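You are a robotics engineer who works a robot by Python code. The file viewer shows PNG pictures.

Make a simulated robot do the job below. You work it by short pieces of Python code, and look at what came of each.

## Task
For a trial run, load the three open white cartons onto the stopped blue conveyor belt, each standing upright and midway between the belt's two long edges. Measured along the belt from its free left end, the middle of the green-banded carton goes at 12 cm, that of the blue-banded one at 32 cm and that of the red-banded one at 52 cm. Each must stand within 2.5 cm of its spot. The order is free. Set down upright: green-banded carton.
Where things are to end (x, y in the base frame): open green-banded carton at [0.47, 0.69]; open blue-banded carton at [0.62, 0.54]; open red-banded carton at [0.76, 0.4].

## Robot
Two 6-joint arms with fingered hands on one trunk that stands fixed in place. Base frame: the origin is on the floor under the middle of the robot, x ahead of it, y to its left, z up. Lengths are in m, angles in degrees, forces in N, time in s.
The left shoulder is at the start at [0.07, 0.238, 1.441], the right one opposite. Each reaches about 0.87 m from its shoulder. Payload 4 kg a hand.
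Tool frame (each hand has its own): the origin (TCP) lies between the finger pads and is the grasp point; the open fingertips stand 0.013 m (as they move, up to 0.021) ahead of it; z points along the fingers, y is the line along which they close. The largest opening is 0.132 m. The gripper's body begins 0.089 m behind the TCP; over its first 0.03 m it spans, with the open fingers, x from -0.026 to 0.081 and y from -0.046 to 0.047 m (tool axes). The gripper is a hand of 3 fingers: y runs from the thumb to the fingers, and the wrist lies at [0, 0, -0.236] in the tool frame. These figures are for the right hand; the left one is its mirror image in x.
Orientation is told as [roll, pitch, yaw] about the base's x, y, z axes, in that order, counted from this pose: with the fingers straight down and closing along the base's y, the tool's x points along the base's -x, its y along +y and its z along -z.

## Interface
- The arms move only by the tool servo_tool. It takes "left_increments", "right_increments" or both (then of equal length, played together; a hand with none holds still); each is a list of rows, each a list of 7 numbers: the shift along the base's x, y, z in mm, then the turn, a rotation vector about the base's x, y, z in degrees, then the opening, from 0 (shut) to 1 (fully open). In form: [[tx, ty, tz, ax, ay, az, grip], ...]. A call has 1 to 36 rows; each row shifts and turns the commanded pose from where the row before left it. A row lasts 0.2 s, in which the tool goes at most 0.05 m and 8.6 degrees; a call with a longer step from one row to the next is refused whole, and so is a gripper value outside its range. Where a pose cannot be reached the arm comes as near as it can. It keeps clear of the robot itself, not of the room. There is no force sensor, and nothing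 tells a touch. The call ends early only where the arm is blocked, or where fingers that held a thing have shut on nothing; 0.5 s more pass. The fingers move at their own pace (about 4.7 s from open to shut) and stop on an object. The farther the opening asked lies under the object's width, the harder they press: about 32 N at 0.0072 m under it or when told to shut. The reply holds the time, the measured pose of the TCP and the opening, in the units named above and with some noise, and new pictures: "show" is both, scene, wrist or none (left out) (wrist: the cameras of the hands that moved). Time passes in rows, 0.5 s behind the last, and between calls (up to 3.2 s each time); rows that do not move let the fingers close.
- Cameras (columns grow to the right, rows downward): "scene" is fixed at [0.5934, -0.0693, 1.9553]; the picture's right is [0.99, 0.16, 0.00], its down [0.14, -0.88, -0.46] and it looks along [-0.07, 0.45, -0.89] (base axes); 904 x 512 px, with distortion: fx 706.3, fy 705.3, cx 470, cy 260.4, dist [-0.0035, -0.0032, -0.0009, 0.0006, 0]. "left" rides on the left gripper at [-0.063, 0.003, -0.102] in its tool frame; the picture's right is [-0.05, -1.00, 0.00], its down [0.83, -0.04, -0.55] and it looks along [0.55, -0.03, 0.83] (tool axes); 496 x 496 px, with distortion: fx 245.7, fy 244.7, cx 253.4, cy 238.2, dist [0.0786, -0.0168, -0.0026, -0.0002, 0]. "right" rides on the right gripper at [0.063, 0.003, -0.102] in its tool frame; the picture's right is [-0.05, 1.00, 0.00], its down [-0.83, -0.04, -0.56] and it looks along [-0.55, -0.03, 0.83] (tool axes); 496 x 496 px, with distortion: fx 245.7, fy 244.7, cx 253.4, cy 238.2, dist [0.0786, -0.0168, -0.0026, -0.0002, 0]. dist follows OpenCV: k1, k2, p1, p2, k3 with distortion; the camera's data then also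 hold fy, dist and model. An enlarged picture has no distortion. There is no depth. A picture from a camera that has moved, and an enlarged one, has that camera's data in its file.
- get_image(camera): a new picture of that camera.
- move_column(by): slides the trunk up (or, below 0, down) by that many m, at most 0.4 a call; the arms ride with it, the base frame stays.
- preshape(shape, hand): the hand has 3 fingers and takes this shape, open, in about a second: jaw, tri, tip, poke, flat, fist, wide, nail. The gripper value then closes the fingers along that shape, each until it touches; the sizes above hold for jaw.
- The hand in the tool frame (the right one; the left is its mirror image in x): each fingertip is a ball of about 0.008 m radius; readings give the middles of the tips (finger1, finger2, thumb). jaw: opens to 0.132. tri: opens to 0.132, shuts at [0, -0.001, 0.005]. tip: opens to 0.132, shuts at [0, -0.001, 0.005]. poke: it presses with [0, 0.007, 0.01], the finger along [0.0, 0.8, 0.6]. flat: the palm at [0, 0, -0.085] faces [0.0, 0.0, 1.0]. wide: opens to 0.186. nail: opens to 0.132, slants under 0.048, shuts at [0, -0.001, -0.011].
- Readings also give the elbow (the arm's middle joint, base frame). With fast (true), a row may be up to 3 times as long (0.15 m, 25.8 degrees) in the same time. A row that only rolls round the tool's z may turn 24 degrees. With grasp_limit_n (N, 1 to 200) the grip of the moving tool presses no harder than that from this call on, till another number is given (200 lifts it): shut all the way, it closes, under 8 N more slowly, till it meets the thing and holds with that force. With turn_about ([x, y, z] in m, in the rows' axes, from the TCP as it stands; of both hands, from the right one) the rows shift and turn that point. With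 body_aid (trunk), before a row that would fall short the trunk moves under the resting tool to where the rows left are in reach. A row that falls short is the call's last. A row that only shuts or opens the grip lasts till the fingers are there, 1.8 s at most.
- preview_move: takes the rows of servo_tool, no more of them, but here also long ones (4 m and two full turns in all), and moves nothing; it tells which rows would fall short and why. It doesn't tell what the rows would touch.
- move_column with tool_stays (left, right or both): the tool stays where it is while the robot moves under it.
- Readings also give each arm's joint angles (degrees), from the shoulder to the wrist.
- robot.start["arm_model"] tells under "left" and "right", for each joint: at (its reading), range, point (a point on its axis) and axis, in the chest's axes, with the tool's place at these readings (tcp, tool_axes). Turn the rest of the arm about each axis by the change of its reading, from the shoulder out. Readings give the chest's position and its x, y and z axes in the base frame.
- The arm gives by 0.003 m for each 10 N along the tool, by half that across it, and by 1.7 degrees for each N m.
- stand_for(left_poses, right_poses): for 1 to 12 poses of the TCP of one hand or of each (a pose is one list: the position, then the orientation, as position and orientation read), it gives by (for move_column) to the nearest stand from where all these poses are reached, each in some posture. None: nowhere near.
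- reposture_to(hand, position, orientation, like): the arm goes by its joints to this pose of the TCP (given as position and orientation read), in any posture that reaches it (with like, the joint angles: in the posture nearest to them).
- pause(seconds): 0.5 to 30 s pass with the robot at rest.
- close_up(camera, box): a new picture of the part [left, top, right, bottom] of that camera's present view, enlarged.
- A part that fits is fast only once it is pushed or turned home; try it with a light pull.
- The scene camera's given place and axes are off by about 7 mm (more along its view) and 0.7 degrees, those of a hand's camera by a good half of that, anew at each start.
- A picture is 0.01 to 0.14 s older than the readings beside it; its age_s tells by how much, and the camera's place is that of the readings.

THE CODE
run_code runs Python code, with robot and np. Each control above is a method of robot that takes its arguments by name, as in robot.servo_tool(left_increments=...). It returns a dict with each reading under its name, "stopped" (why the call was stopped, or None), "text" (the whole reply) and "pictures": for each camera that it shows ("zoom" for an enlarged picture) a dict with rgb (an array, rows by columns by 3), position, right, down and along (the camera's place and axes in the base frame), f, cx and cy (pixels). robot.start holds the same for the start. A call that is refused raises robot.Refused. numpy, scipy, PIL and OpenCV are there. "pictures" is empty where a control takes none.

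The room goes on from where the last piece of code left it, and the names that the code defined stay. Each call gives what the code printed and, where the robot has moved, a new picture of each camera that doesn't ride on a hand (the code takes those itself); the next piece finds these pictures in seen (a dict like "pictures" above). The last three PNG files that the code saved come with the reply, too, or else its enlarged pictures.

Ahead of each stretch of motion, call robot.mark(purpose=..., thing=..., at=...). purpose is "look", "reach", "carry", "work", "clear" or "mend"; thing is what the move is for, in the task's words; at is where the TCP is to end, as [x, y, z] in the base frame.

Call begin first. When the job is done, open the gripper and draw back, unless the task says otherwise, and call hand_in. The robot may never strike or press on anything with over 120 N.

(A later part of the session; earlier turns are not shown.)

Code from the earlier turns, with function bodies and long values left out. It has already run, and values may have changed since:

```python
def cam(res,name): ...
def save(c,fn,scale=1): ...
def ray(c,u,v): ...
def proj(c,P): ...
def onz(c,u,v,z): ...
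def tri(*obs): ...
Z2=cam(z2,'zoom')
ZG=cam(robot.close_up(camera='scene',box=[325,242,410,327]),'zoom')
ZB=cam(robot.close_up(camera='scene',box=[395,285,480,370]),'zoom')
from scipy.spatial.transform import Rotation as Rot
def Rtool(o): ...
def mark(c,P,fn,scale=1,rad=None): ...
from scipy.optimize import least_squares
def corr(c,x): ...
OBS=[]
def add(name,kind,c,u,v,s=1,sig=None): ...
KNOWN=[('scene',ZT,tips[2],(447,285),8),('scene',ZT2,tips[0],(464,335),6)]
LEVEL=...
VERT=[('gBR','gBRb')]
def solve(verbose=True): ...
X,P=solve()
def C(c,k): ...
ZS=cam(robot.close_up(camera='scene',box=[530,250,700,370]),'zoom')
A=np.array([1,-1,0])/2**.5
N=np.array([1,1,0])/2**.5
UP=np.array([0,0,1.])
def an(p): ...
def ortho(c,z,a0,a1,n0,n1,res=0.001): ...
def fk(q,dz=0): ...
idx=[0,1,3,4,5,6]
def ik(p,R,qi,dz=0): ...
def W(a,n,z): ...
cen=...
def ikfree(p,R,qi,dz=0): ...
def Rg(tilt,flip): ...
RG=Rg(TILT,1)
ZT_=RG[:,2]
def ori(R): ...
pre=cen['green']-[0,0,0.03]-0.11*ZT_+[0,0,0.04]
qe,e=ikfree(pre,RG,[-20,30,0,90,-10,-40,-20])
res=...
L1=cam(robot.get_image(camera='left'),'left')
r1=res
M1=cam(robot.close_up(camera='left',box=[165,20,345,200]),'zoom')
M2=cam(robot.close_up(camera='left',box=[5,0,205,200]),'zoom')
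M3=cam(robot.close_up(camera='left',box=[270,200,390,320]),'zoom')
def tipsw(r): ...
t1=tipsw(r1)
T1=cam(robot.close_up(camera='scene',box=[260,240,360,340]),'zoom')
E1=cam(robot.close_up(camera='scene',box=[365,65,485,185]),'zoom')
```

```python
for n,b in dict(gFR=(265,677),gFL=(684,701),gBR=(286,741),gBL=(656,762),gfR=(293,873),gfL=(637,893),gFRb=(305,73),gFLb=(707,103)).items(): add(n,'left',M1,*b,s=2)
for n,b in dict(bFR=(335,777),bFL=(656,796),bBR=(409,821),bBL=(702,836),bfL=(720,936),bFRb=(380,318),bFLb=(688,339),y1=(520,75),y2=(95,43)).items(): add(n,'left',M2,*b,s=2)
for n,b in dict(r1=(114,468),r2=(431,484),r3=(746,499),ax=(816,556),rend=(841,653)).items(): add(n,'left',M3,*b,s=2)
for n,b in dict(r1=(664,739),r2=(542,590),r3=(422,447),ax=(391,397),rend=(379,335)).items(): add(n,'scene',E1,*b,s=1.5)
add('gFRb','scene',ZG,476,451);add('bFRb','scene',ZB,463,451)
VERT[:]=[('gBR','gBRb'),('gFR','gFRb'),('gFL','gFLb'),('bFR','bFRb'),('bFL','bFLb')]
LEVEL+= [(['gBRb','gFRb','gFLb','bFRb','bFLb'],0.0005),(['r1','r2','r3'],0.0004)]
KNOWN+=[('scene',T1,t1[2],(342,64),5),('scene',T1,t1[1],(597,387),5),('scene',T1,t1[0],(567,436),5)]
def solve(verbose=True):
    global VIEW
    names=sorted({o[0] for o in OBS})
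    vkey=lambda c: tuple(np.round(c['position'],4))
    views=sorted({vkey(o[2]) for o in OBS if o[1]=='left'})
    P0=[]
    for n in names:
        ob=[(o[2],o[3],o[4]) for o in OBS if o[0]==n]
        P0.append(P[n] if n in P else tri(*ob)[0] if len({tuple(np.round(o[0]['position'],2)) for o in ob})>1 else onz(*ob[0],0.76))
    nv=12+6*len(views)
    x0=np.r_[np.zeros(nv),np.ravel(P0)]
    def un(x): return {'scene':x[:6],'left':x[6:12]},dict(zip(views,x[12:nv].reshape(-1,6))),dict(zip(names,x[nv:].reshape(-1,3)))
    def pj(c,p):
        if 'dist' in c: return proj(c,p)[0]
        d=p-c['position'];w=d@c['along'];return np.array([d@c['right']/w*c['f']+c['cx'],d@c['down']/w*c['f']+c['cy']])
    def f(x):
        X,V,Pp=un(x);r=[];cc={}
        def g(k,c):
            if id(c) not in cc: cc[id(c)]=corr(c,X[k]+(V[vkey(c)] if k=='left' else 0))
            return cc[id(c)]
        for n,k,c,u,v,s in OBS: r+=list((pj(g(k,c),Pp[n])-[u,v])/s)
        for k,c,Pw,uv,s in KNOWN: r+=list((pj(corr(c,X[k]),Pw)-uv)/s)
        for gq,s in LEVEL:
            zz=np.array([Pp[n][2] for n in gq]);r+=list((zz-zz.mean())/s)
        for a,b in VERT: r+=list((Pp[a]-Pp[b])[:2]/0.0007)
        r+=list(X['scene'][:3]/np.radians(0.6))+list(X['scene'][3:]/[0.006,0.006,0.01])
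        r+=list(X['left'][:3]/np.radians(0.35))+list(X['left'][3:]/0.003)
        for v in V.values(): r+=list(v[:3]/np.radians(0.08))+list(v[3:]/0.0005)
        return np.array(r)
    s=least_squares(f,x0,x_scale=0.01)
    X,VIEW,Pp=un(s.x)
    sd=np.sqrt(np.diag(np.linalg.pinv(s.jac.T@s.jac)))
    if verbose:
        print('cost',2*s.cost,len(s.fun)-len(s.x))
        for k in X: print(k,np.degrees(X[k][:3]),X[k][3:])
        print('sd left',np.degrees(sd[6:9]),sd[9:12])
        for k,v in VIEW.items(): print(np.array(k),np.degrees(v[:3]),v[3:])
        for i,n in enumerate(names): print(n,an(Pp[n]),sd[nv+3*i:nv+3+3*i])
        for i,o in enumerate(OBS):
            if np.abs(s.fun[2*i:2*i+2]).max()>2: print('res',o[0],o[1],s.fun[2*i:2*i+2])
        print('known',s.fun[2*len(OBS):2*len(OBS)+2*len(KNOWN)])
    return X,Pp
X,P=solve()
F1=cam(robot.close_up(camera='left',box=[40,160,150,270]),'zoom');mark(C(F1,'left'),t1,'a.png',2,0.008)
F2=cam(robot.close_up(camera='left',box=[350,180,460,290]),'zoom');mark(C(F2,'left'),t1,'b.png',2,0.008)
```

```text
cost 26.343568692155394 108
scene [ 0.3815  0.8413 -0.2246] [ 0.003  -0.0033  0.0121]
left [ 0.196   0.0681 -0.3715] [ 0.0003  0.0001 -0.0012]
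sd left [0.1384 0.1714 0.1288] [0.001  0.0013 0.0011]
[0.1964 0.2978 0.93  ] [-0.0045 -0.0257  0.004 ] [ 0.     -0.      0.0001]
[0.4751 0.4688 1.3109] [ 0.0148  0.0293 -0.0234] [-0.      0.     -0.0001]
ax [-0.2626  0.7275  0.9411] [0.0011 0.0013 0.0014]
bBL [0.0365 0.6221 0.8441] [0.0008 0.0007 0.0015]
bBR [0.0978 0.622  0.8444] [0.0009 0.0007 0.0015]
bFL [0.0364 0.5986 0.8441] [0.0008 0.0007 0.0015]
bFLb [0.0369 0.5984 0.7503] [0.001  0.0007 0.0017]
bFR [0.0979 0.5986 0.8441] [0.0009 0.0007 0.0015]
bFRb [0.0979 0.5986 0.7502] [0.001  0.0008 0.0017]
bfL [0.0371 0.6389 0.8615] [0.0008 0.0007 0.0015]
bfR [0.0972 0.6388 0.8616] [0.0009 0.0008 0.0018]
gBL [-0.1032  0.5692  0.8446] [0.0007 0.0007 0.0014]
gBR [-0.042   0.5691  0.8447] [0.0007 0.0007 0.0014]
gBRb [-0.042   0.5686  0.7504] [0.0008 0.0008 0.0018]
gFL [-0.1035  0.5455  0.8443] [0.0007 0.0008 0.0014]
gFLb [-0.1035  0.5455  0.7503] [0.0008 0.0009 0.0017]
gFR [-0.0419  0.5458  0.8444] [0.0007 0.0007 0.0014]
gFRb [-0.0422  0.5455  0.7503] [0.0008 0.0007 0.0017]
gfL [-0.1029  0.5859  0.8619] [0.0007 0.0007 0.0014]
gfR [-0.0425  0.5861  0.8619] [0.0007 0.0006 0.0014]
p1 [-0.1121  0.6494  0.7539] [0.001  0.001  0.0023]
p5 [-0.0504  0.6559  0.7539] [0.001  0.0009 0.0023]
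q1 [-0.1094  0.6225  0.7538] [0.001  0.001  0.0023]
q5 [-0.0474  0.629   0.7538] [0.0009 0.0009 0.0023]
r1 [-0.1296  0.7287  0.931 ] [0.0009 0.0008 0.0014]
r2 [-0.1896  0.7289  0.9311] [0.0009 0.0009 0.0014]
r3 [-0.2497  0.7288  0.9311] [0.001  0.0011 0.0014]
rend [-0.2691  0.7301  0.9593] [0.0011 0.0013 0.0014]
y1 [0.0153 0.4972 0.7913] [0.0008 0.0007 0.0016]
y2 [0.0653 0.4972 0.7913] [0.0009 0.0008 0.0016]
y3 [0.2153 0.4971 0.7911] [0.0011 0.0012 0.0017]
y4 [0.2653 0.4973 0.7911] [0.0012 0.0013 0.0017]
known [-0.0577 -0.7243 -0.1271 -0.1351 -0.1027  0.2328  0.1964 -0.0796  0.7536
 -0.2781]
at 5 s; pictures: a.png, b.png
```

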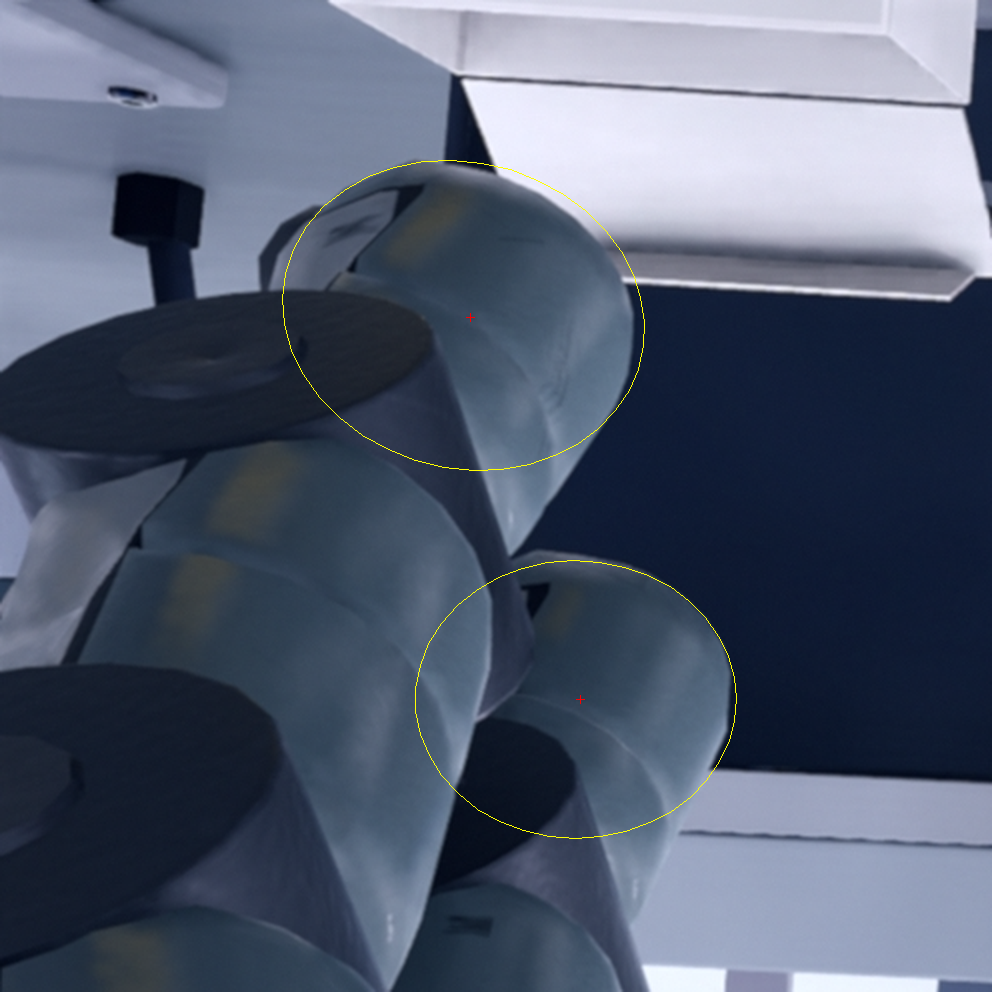

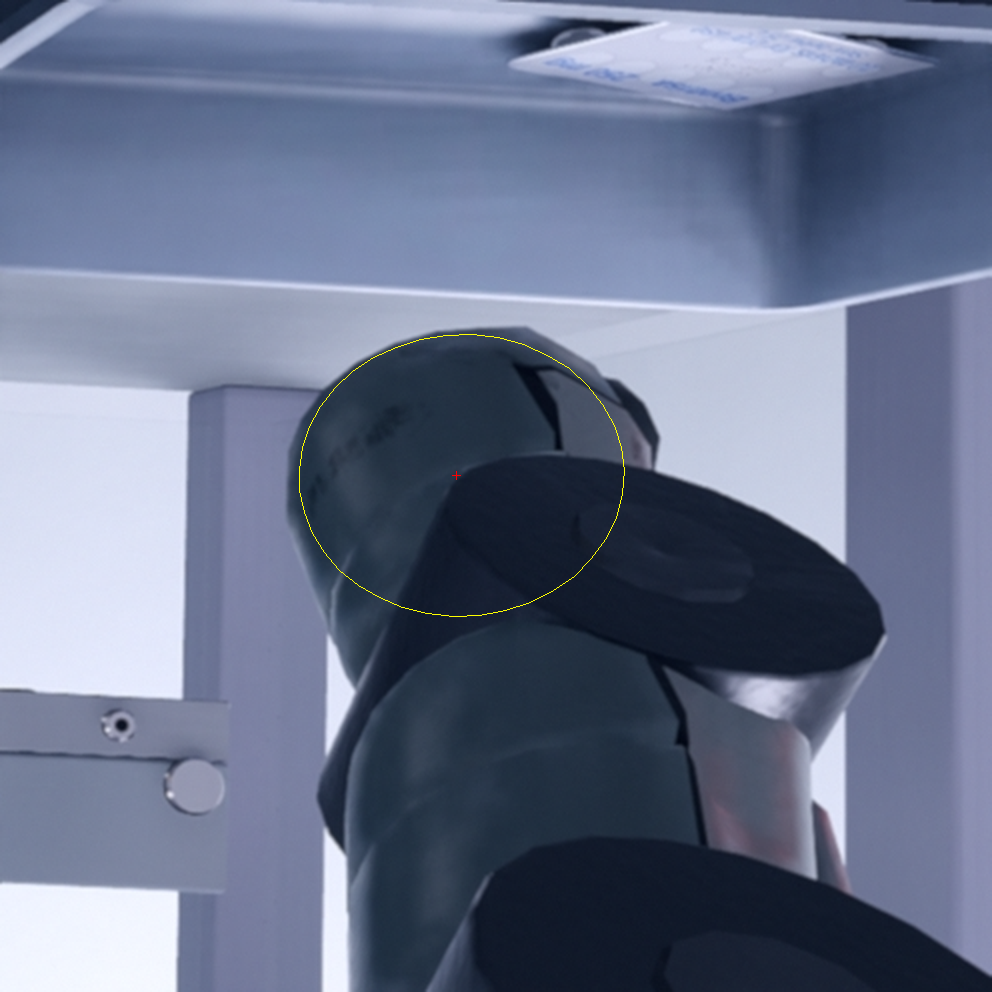

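```python
from scipy.interpolate import CubicSpline
def ease(n):
    t=np.linspace(0,1,n+1);return t*t*(3-2*t)
def bez(pts,m=400):
    from math import comb
    pts=np.array(pts);k=len(pts)-1;t=np.linspace(0,1,m)[:,None]
    return sum(comb(k,i)*t**i*(1-t)**(k-i)*pts[i] for i in range(k+1))
def rows_for(curve,n,g0,g1,Ra=None,Rb=None,gfrac=0.8):
    L=np.r_[0,np.cumsum(np.linalg.norm(np.diff(curve,axis=0),axis=1))];s=ease(n)
    p=np.stack([np.interp(s*L[-1],L,curve[:,k]) for k in range(3)],1)
    rv=np.degrees(Rot.from_matrix(Rb@Ra.T).as_rotvec()) if Ra is not None else np.zeros(3)
    return [[float(x) for x in np.r_[(p[i+1]-p[i])*1000,rv*(s[i+1]-s[i]),g0+(g1-g0)*min(1,(i+1)/(n*gfrac))]] for i in range(n)],p
def show(r):
    print('stopped',r['stopped'],'t',r['time_s'],'an',an(r['left_position']),r['left_orientation'],'w',r['left_width'],r['left_fingertips'],r['left_joint angles'],r['chest position'])
for n,uv in dict(FL=(345,190),FR=(467,353),BR=(528,307),BL=(405,147)).items(): print(n,an(onz(C(Z2,'scene'),*uv,0.8443)))
HG=0.066
gp=W(-0.0727,0.5574,0.7503+HG)-0.012*ZT_
GO=0.086/0.132
rows,pp=rows_for(bez([res['left_position'],gp]),11,1,GO,Rtool(res['left_orientation']),RG)
pv=robot.preview_move(left_increments=rows);print(pv['text'])
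robot.mark(purpose='reach',thing='green-banded carton',at=gp.tolist())
res=robot.servo_tool(left_increments=rows);show(res);print(an(gp))
r2=res
L2=cam(robot.get_image(camera='left'),'left');mark(C(L2,'left'),[P[k] for k in P if k[0]=='g'],'a.png',2)
T2=cam(robot.close_up(camera='scene',box=[320,240,410,330]),'zoom');save(T2,'b.png')
```

```text
FL [0.2556 0.5968 0.8443]
FR [0.317  0.5967 0.8443]
BR [0.3169 0.6203 0.8443]
BL [0.2557 0.62   0.8443]
every row is in reach
left fingertips at the last pose, as now bent (base frame): [[0.385, 0.384, 0.81], [0.395, 0.394, 0.829], [0.284, 0.494, 0.82]]
stopped None t 7.7 an [-0.0743  0.5471  0.8223] [0.5, 53.3, -134.6] w 0.0828 [[-0.0121, 0.0484, 0.0049], [0.0126, 0.0489, 0.0047], [-0.0001, -0.0497, 0.0041]] [-29.1, 10.8, 0.0, 88.3, -57.7, -37.0, 4.6] [0.0026, -0.0009, 1.4398]
[-0.0727  0.5478  0.8235]
at 8 s; pictures: scene, a.png, b.png
```

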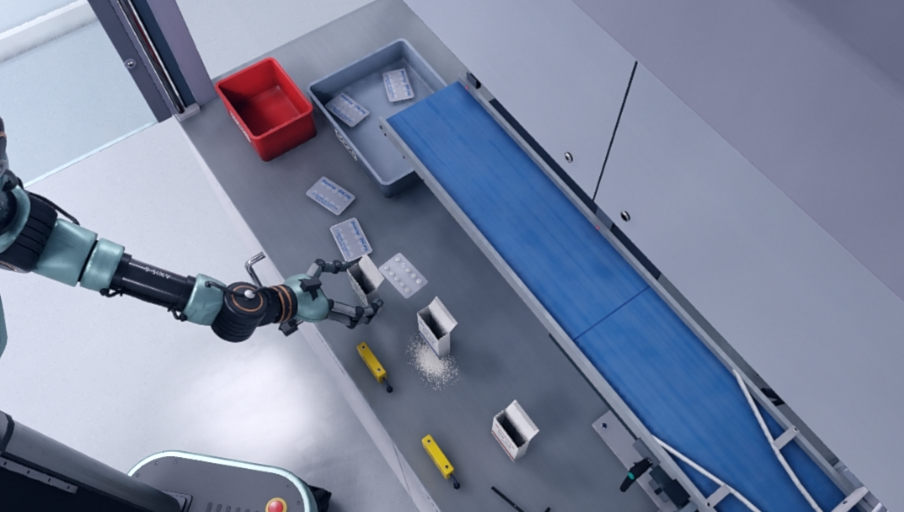

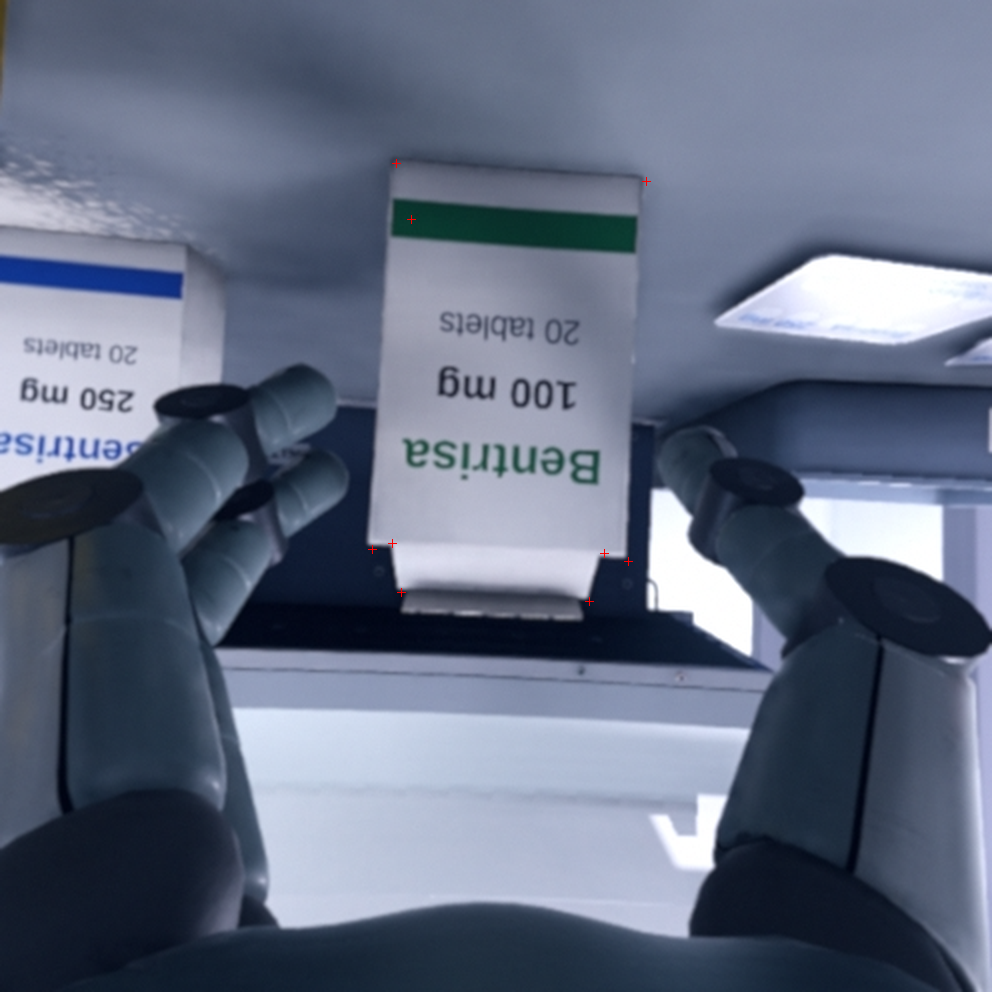

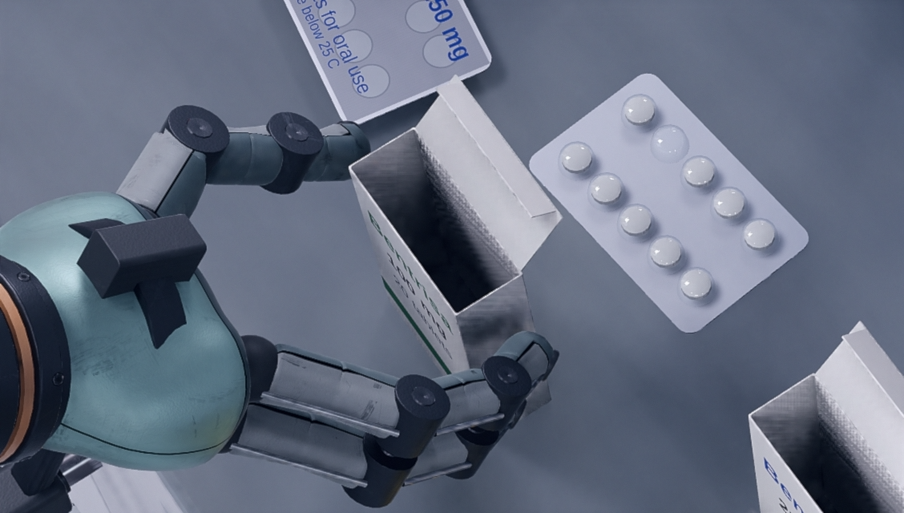

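```python
M4=cam(robot.close_up(camera='left',box=[130,65,380,315]),'zoom');save(M4,'a.png',2)
print([an(t) for t in tipsw(r2)])
mark(C(T2,'scene'),tipsw(r2),'b.png',1,0.008)
print({k:np.round((proj(C(M4,'left'),P[k])[0]+.5)*2-.5) for k in P if k[0]=='g'})
```

```text
[array([-0.0259,  0.5438,  0.8099]), array([-0.0255,  0.5584,  0.8298]), array([-0.124 ,  0.5503,  0.8195])]
{'gBL': array([686., 835.]), 'gBR': array([259., 815.]), 'gBRb': array([301., 170.]), 'gFL': array([734., 852.]), 'gFLb': array([763.,  99.]), 'gFR': array([219., 828.]), 'gFRb': array([273.,  63.]), 'gfL': array([656., 933.]), 'gfR': array([277., 915.])}
at 8 s; pictures: a.png, b.png
```

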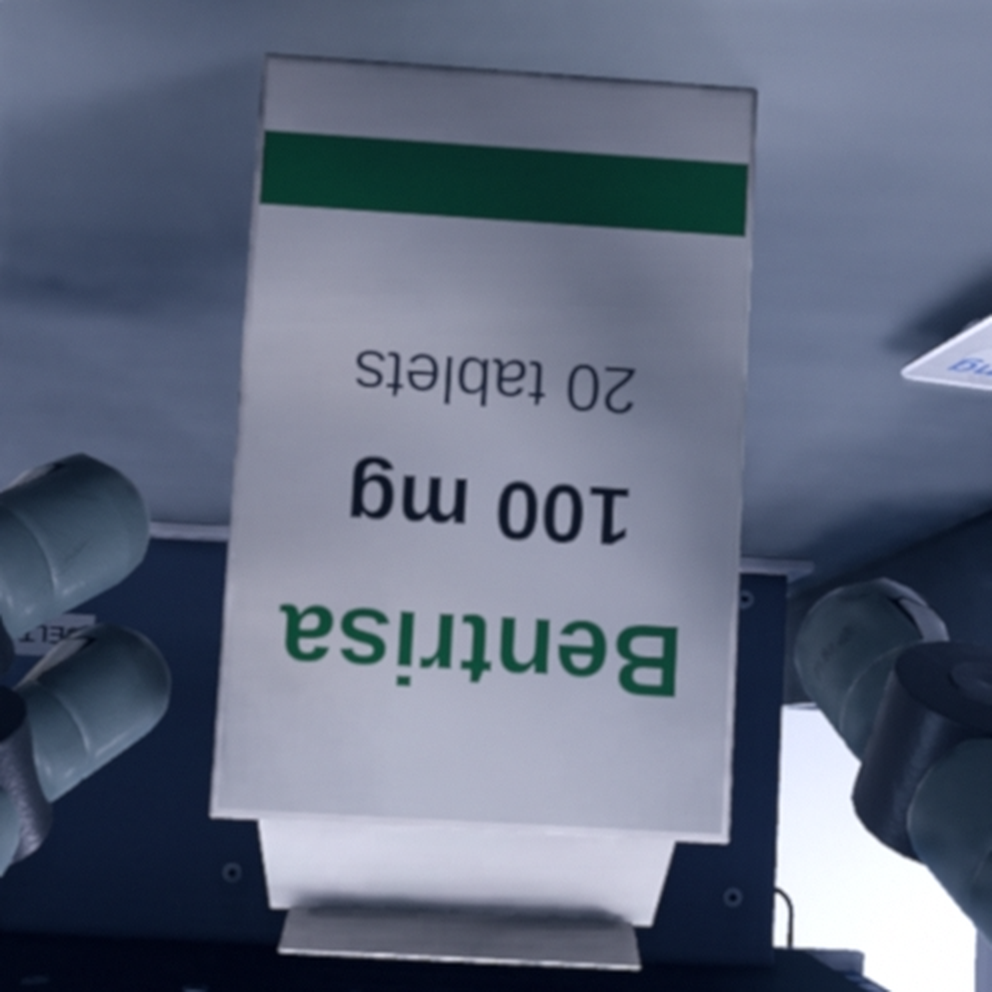

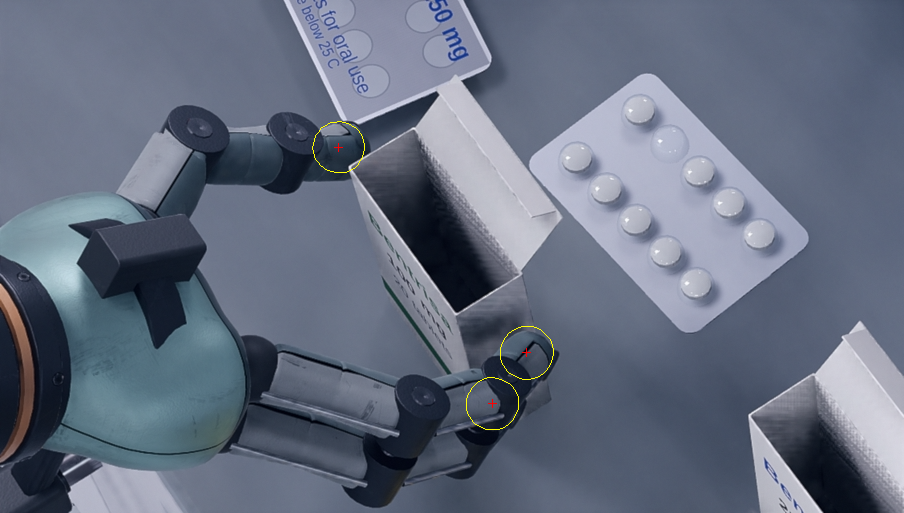

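```python
for n,b in dict(gFR=(210,816),gFL=(728,843),gfR=(270,908),gfL=(652,926),gFRb=(267,54),gFLb=(757,89)).items(): add(n,'left',M4,*b,s=2)
X,P=solve(False)
for k in X: print(k,np.degrees(X[k][:3]),X[k][3:])
for k,v in VIEW.items(): print(np.array(k),np.degrees(v[:3]),v[3:])
for k in ['gFL','gFR','gBL','gBR','gFLb','gFRb','gfL','gfR','bFL','bBR','rend','ax']: print(k,an(P[k]))
hw,ht,HH=0.0308,0.01175,0.094
MODEL=dict(FL=(-hw,-ht,HH),FR=(hw,-ht,HH),BL=(-hw,ht,HH),BR=(hw,ht,HH),FLb=(-hw,-ht,0),FRb=(hw,-ht,0),fL=(-0.0302,0.0286,0.1115),fR=(0.0302,0.0286,0.1115))
BW=np.stack([A,N,UP],1)
def pnp(c,pts,guess,s=2,upright=False):
    cc=C(c,'left')
    def f(x):
        R=Rot.from_rotvec(np.radians(x[3:])).as_matrix()
        r=(proj(cc,[BW@(R@np.array(MODEL[k])+x[:3]) for k in pts])-((np.array(list(pts.values()))+.5)/s-.5)).ravel()
        return np.r_[r,x[3:5]*(10 if upright else 0)]
    o=least_squares(f,np.r_[guess,0,0,0],x_scale=[.001]*3+[1]*3);return o.x,np.sqrt(np.mean(o.fun**2))
print(pnp(M4,dict(FR=(210,816),FL=(728,843),fR=(270,908),fL=(652,926),FRb=(267,54),FLb=(757,89)),[-0.07,0.557,0.75]))
```

```text
scene [ 0.3635  0.8724 -0.1984] [ 0.0027 -0.0033  0.0101]
left [ 0.2358  0.0294 -0.374 ] [ 0.0007  0.0003 -0.0016]
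[0.1964 0.2978 0.93  ] [ 0.0156 -0.0362  0.0018] [-0.0003 -0.0004  0.    ]
[0.2528 0.351  0.8319] [-0.0144  0.0187 -0.0132] [0.0003 0.0004 0.0001]
[0.4751 0.4688 1.3109] [ 0.0111  0.019  -0.0081] [-0.0001  0.     -0.0001]
gFL [-0.1036  0.5455  0.8438]
gFR [-0.0416  0.5457  0.8438]
gBL [-0.1032  0.5692  0.844 ]
gBR [-0.0419  0.5691  0.8442]
gFLb [-0.1036  0.5455  0.7495]
gFRb [-0.0421  0.5455  0.7495]
gfL [-0.1029  0.586   0.8613]
gfR [-0.0423  0.5861  0.8614]
bFL [0.0367 0.5986 0.8435]
bBR [0.0983 0.622  0.8438]
rend [-0.2693  0.7305  0.9588]
ax [-0.2628  0.7279  0.9406]
(array([-0.0724,  0.5569,  0.7493,  0.2251,  0.132 ,  0.087 ]), np.float64(0.33568076395739677))
at 8 s; pictures: none, as the robot has not moved
```

```python
d=W(0.0019,0.0062,-0.002)
rv=np.degrees(Rot.from_matrix(RG@Rtool(res['left_orientation']).T).as_rotvec());print(rv)
robot.mark(purpose='reach',thing='green-banded carton',at=(np.array(res['left_position'])+d).tolist())
rows=[[*(d*500).tolist(),*(rv/2).tolist(),g] for g in (0.62,0.59)]+[[0,0,0,0,0,0,0.0]]
res=robot.servo_tool(left_increments=rows,grasp_limit_n=4);show(res);print(res['text'])
print([an(t) for t in tipsw(res)])
M5=cam(robot.close_up(camera='left',box=[130,65,380,315]),'zoom');save(M5,'a.png',2)
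T3=cam(robot.close_up(camera='scene',box=[320,240,410,330]),'zoom');save(T3,'b.png')
```

```text
[-0.0016  0.4242  0.0001]
stopped None t 10.0 an [-0.0724  0.5551  0.8205] [-0.7, 53.1, -135.6] w 0.0587 [[-0.0124, 0.0363, 0.0049], [0.0117, 0.0361, 0.0046], [0.0003, -0.0392, 0.0038]] [-27.9, 11.1, 0.0, 87.3, -56.7, -37.4, 3.2] [0.0026, -0.0008, 1.4398]
time_s: 10.0
left_position: [0.3413, 0.4437, 0.8205]
left_orientation: [-0.7, 53.1, -135.6]
left_width: 0.0587
left_shape: jaw
left_fingertips: [[-0.0124, 0.0363, 0.0049], [0.0117, 0.0361, 0.0046], [0.0003, -0.0392, 0.0038]]
left_joint angles: [-27.9, 11.1, 0.0, 87.3, -56.7, -37.4, 3.2]
left_elbow: [-0.0509, 0.2976, 1.1509]
right_position: [0.6555, -0.2381, 1.1596]
right_orientation: [-0.1, 0.0, 0.0]
right_width: 0.1318
right_shape: jaw
right_fingertips: [[0.013, 0.0742, 0.0051], [-0.0126, 0.0739, 0.0053], [0.0002, -0.0749, 0.0034]]
right_joint angles: [57.1, 0.0, 0.0, 57.9, -0.1, -115.0, -90.0]
right_elbow: [0.353, -0.2388, 1.2943]
left joints allow a turn about the tool's z of: [170.0, -170.0]
trunk travel left (down, up): [-0.886, 0.054]
chest position: [0.0026, -0.0008, 1.4398]
chest axes: [[1.0, 0.0, -0.0021], [0.0, 1.0, -0.0003], [0.0021, 0.0003, 1.0]]
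[array([-0.0362,  0.5515,  0.8074]), array([-0.0363,  0.5658,  0.8268]), array([-0.1116,  0.5583,  0.8187])]
at 10 s; pictures: scene, a.png, b.png
```

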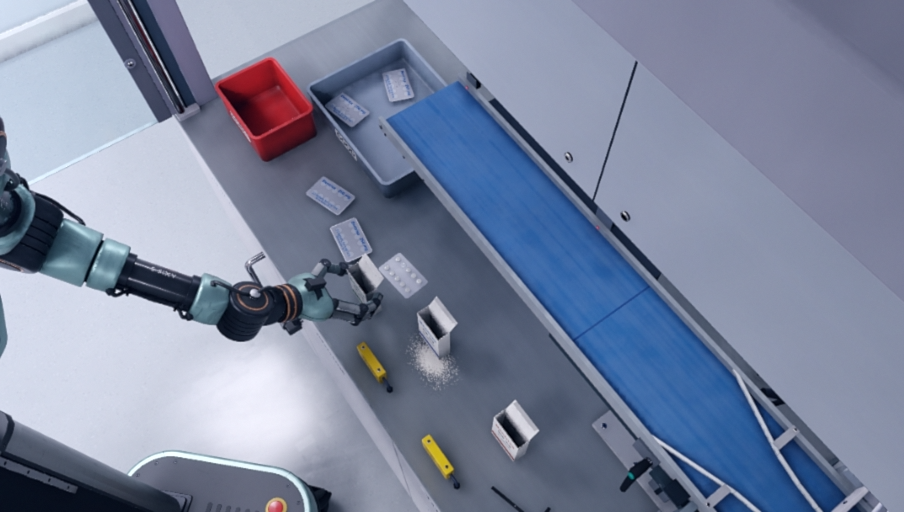

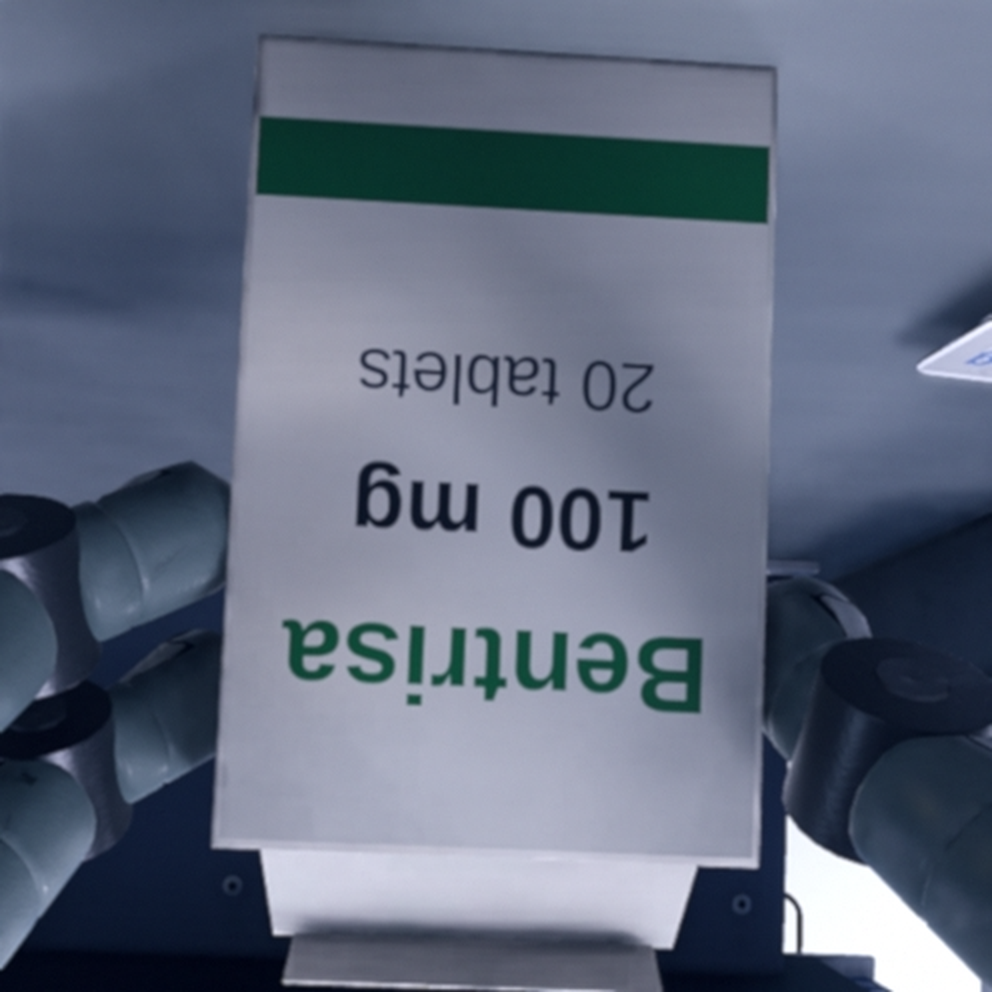

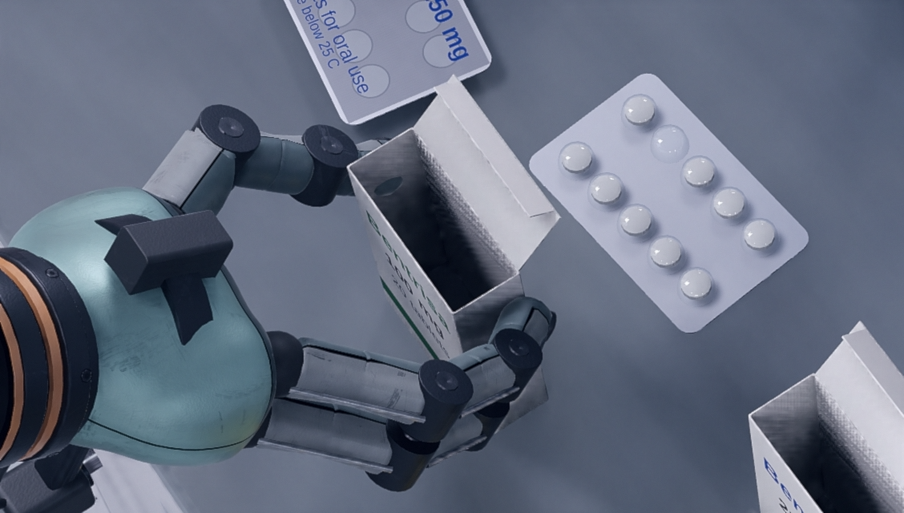

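```python
xg,e=pnp(M5,dict(FR=(211,847),FL=(759,869),fR=(272,935),fL=(674,949),FRb=(260,35),FLb=(777,67)),[-0.07,0.557,0.75]);print(xg,e,xg[:3]-an(res['left_position']))
rgrip=res
def spl(pts,m=400):
    pts=np.array(pts);s=np.r_[0,np.cumsum(np.linalg.norm(np.diff(pts,axis=0),axis=1))]
    return CubicSpline(s,pts,bc_type='natural')(np.linspace(0,s[-1],m))
def chk(pp,Rs,q,dz=0):
    for i,p in enumerate(pp):
        q,e=ikfree(p,Rs if np.ndim(Rs)==2 else Rs[i],q,dz);print(an(p),np.round(q[idx]).astype(int),round(e,2))
CH0=np.array(res['chest position'])
p0=np.array(res['left_position'])
cv=spl([p0,W(-0.071,0.563,0.90),W(-0.066,0.61,1.01),W(-0.075,0.70,1.06),W(-0.115,0.785,1.055),W(-0.1485,0.818,1.036)])
rows,pp=rows_for(cv,20,0,0)
chk(pp,RG,res['left_joint angles'])
print(robot.preview_move(left_increments=rows)['text'])
```

```text
[-0.0731  0.5565  0.7497  0.0277  0.1332 -0.0204] 0.6539942912042449 [-0.0007  0.0015 -0.0708]
[-0.0724  0.5551  0.8205] [-27  12  87 -56 -37   3] 0.0
[-0.0724  0.5553  0.8238] [-28  12  88 -55 -37   2] 0.0
[-0.0723  0.5559  0.8332] [-29  12  90 -53 -39   1] 0.0
[-0.0721  0.5569  0.848 ] [-30  13  94 -50 -40  -2] 0.0
[-0.0718  0.5587  0.8675] [-32  15  99 -46 -43  -5] 0.0
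[-0.0713  0.5616  0.891 ] [-33  17 104 -42 -46  -8] 0.0
[-0.0703  0.5665  0.9176] [-34  20 109 -38 -50 -11] 0.0
[-0.0689  0.5744  0.9463] [-35  23 115 -34 -55 -12] 0.0
[-0.0673  0.5866  0.9756] [-35  29 119 -28 -60 -12] 0.0
[-0.0662  0.6044  1.0035] [-34  36 122 -23 -65 -11] 0.0
[-0.066   0.6285  1.0272] [-33  45 123 -16 -68  -8] 0.0
[-0.0677  0.6571  1.0451] [-31  53 122 -10 -69  -4] 0.0
[-0.0723  0.6877  1.057 ] [-29  60 119  -4 -67  -2] 0.0
[-0.0801  0.718   1.0628] [-28  64 115   0 -63  -1] 0.0
[-0.091   0.7457  1.0633] [-26  66 110   3 -59  -1] 0.0
[-0.1037  0.7692  1.0599] [-24  67 105   5 -55  -3] 0.0
[-0.1172  0.7877  1.0539] [-23  66 100   6 -51  -5] 0.0
[-0.1298  0.8011  1.047 ] [-22  66  96   7 -47  -7] 0.0
[-0.1398  0.8103  1.0412] [-21  65  93   7 -45  -9] 0.0
[-0.1462  0.816   1.0374] [-21  65  91   7 -43 -10] 0.0
[-0.1485  0.818   1.036 ] [-20  64  90   7 -43 -10] 0.0
every row is in reach
left fingertips at the last pose, as now bent (base frame): [[0.496, 0.654, 1.023], [0.506, 0.664, 1.043], [0.447, 0.712, 1.034]]
at 10 s; pictures: scene
```

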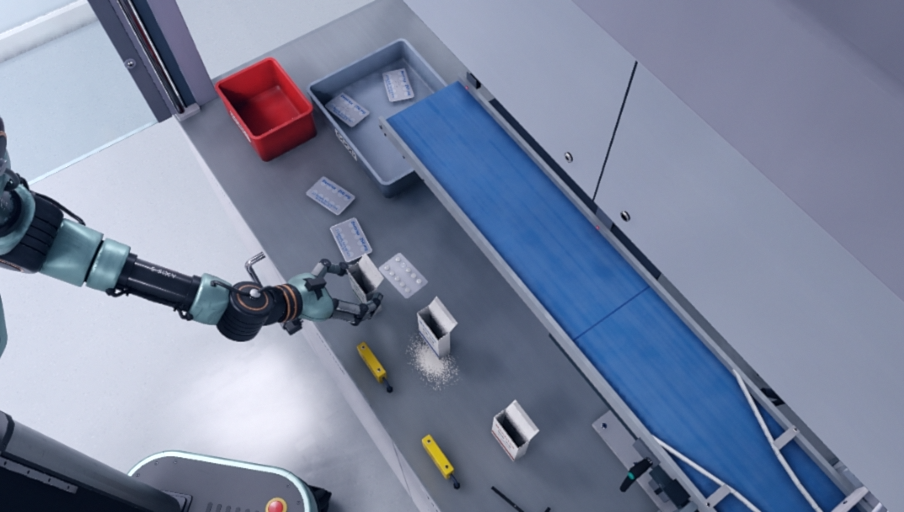

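```python
robot.mark(purpose='carry',thing='green-banded carton',at=W(-0.1485,0.818,1.018).tolist())
res=robot.servo_tool(left_increments=rows);show(res)
r3=res
L3=cam(robot.get_image(camera='left'),'left');save(L3,'a.png',2)
M6=cam(robot.close_up(camera='left',box=[130,65,380,315]),'zoom');save(M6,'b.png',2)
T4=cam(robot.close_up(camera='scene',box=[410,80,520,180]),'zoom');save(T4,'c.png',1.5)
```

```text
stopped None t 15.1 an [-0.1481  0.8157  1.0362] [-0.6, 53.1, -135.5] w 0.0579 [[-0.0118, 0.0355, 0.005], [0.0118, 0.0347, 0.0051], [0.0003, -0.0392, 0.0038]] [-22.6, 65.8, 0.0, 92.4, 6.0, -43.7, -7.1] [0.0033, 0.0012, 1.4409]
at 15 s; pictures: scene, a.png, b.png, c.png
```

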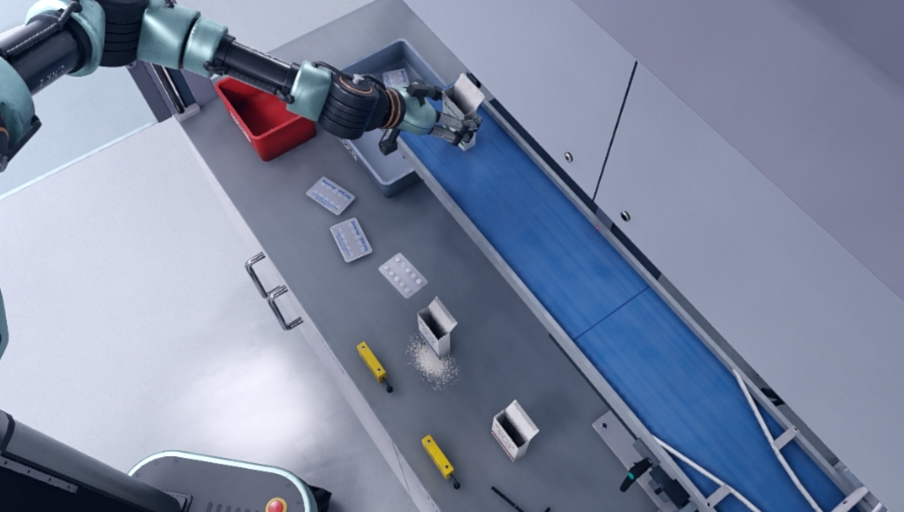

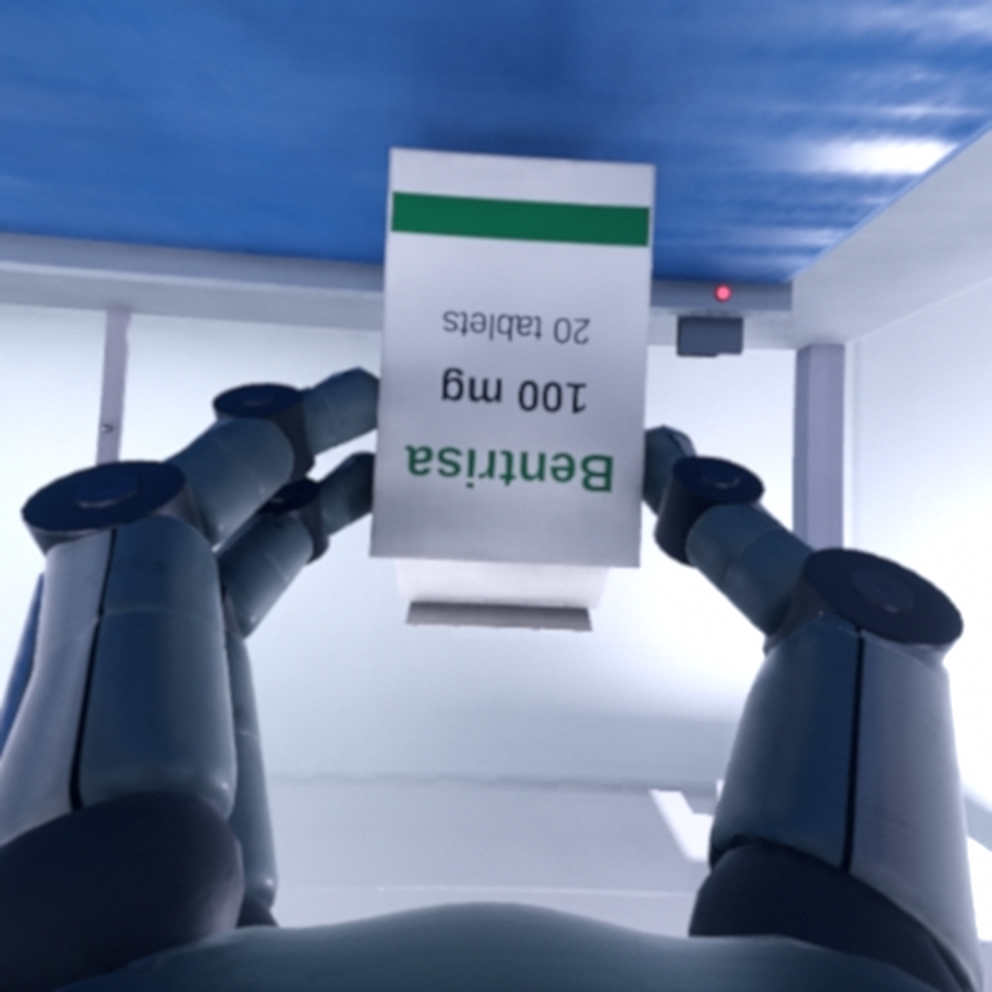

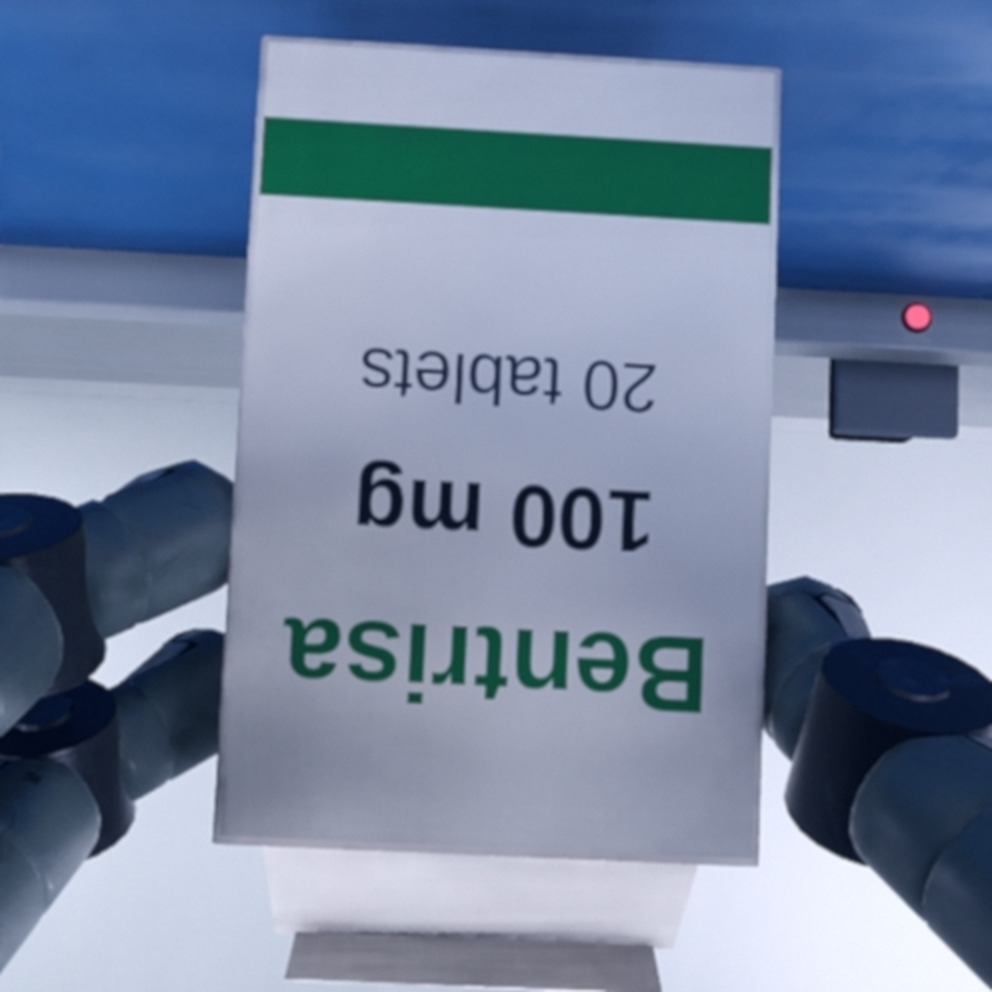

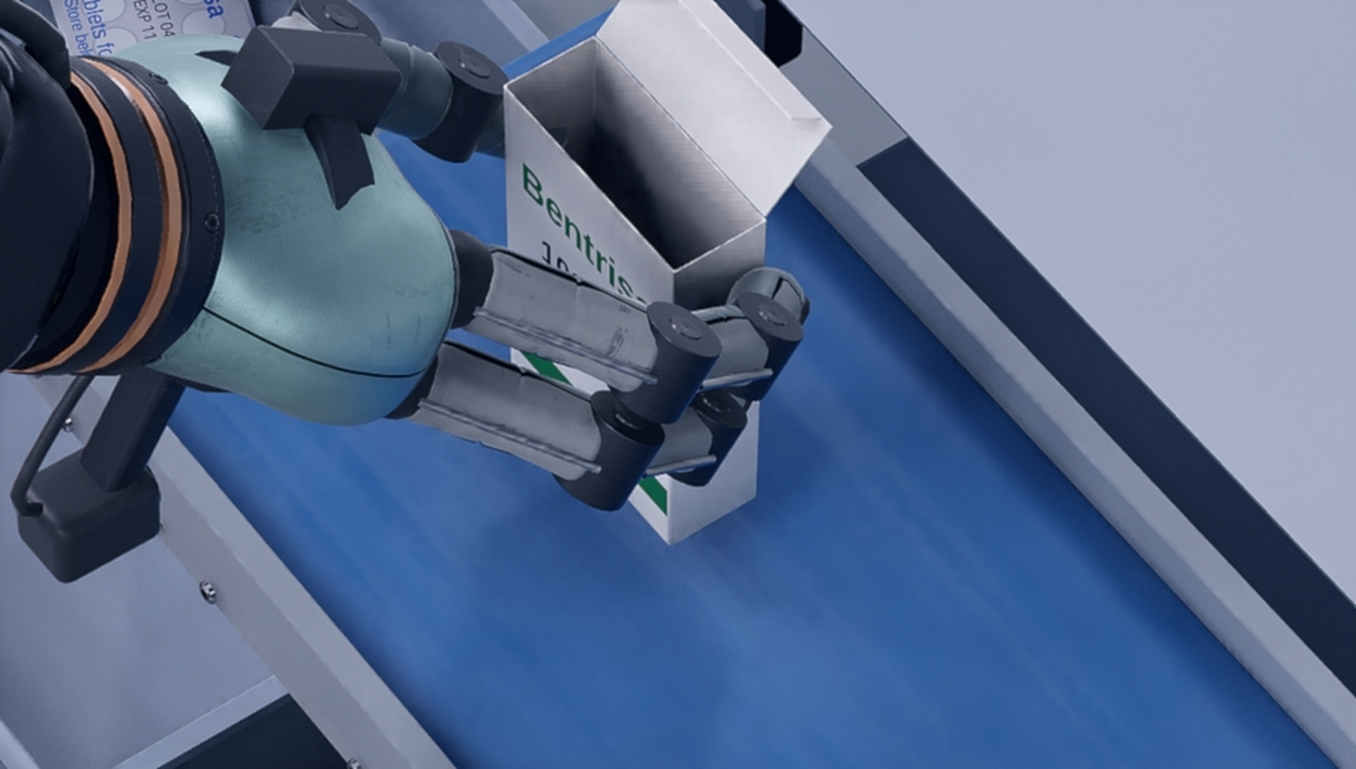

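```python
M7=cam(robot.close_up(camera='left',box=[320,100,420,200]),'zoom');save(M7,'a.png',2)
xg,e=pnp(M6,dict(FR=(214,842),FL=(759,865),fR=(274,931),fL=(675,945),FRb=(263,36),FLb=(780,68)),[-0.15,0.817,0.96]);print(xg,e,xg[:3]-an(res['left_position']))
for n,a,b in [('hFL',(504,88),(759,865)),('hFR',(673,272),(214,842)),('hFRb',(670,546),(263,36))]:
    p,e=tri((C(T4,'scene'),(a[0]+.5)/1.5-.5,(a[1]+.5)/1.5-.5),(C(M6,'left'),(b[0]+.5)/2-.5,(b[1]+.5)/2-.5));print(n,an(p),e)
    add(n,'scene',T4,*a,s=1.5);add(n,'left',M6,*b,s=2)
```

```text
[-0.1487  0.8187  0.9651  0.0662  0.1074  0.0496] 0.5142350275555905 [-0.0007  0.003  -0.0711]
hFL [-0.1794  0.8076  1.0593] [9.048637429015952e-05, 9.048637429010164e-05]
hFR [-0.1181  0.8076  1.0595] [0.0005800450248633572, 0.0005800450248634615]
hFRb [-0.1183  0.8075  0.9652] [0.0004530966835891403, 0.00045309668358939044]
at 15 s; pictures: a.png
```

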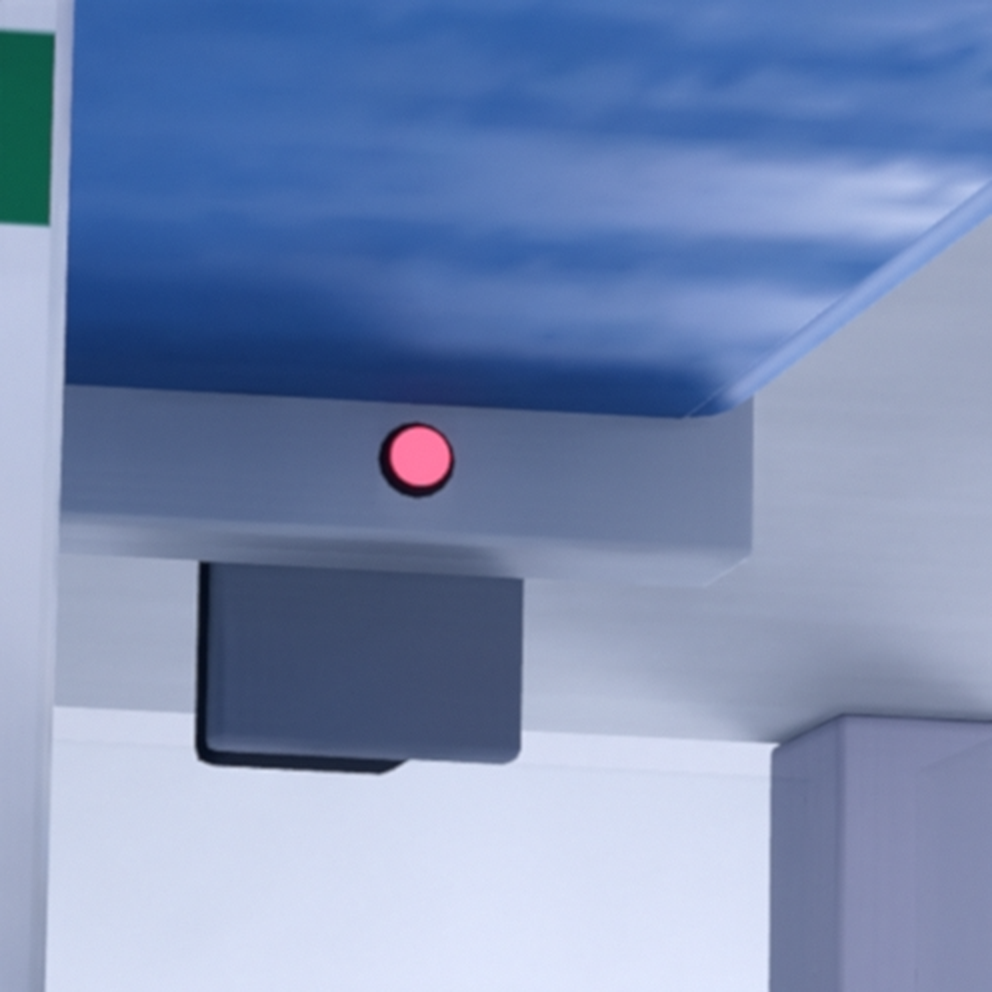

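```python
add('led','left',M7,420,456,s=2);add('led','scene',E1,944.5,144,s=1.5)
add('fend','left',M7,751,555,s=2);add('fend','scene',E1,887,61,s=1.5)
X,P=solve(False)
for k in X: print(k,np.degrees(X[k][:3]),X[k][3:])
for k,v in VIEW.items(): print(np.array(k),np.degrees(v[:3]),v[3:])
for k in ['led','fend','rend','ax','hFRb','hFR','hFL','gFRb','bFL','bBR','bFRb']: print(k,an(P[k]))
def onn(c,u,v,n,s=2):
    o,d=ray(c,(u+.5)/s-.5,(v+.5)/s-.5);return an(o+d*(n-o@N)/(d@N))
CV=lambda c: corr(c,X['left']+VIEW[tuple(np.round(c['position'],4))])
for n in [0.899,0.9,0.901,0.902,0.903]:
    print(n,onn(CV(M7),66,384,n),onn(CV(M7),680,417,n),onn(CV(M6),0,245,n), onn(C(ZS,'scene'),602,155,n,1), onn(C(E1,'scene'),1355,598,n,1.5))
```

```text
scene [ 0.416   0.8251 -0.2228] [ 0.0032 -0.0025  0.0123]
left [ 0.2377  0.0282 -0.4153] [ 0.0009  0.0008 -0.0012]
[0.1964 0.2978 0.93  ] [ 0.0119 -0.0248  0.0072] [-0.0003 -0.0005 -0.0001]
[0.2528 0.351  0.8319] [-0.019   0.0173 -0.0094] [ 0.0003  0.0005 -0.    ]
[0.3899 0.5934 1.0459] [-0.0027 -0.006  -0.0147] [0.0001 0.0001 0.0002]
[0.4751 0.4688 1.3109] [ 0.0222  0.015  -0.0048] [-0.0001 -0.0001 -0.0001]
led [-0.2392  0.9001  0.9526]
fend [-0.2688  0.9012  0.9592]
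rend [-0.2692  0.73    0.959 ]
ax [-0.2627  0.7274  0.9409]
hFRb [-0.1184  0.8069  0.9661]
hFR [-0.1182  0.807   1.0596]
hFL [-0.1793  0.8068  1.0597]
gFRb [-0.0423  0.5454  0.7503]
bFL [0.0364 0.5984 0.8442]
bBR [0.0978 0.6219 0.8445]
bFRb [0.098  0.5984 0.7502]
0.899 [-0.2082  0.899   0.9486] [-0.2612  0.899   0.9484] [-0.0451  0.899   0.9488] [0.253  0.899  0.9501] [-0.049   0.899   0.9494]
0.9 [-0.2085  0.9     0.9481] [-0.2618  0.9     0.9479] [-0.0446  0.9     0.9483] [0.2526 0.9    0.9482] [-0.05    0.9     0.9475]
0.901 [-0.2088  0.901   0.9476] [-0.2623  0.901   0.9474] [-0.0441  0.901   0.9478] [0.2522 0.901  0.9463] [-0.051   0.901   0.9456]
0.902 [-0.2091  0.902   0.9471] [-0.2629  0.902   0.947 ] [-0.0436  0.902   0.9473] [0.2518 0.902  0.9443] [-0.052   0.902   0.9437]
0.903 [-0.2094  0.903   0.9466] [-0.2635  0.903   0.9465] [-0.0432  0.903   0.9469] [0.2514 0.903  0.9424] [-0.053   0.903   0.9418]
at 15 s; pictures: none, as the robot has not moved
```

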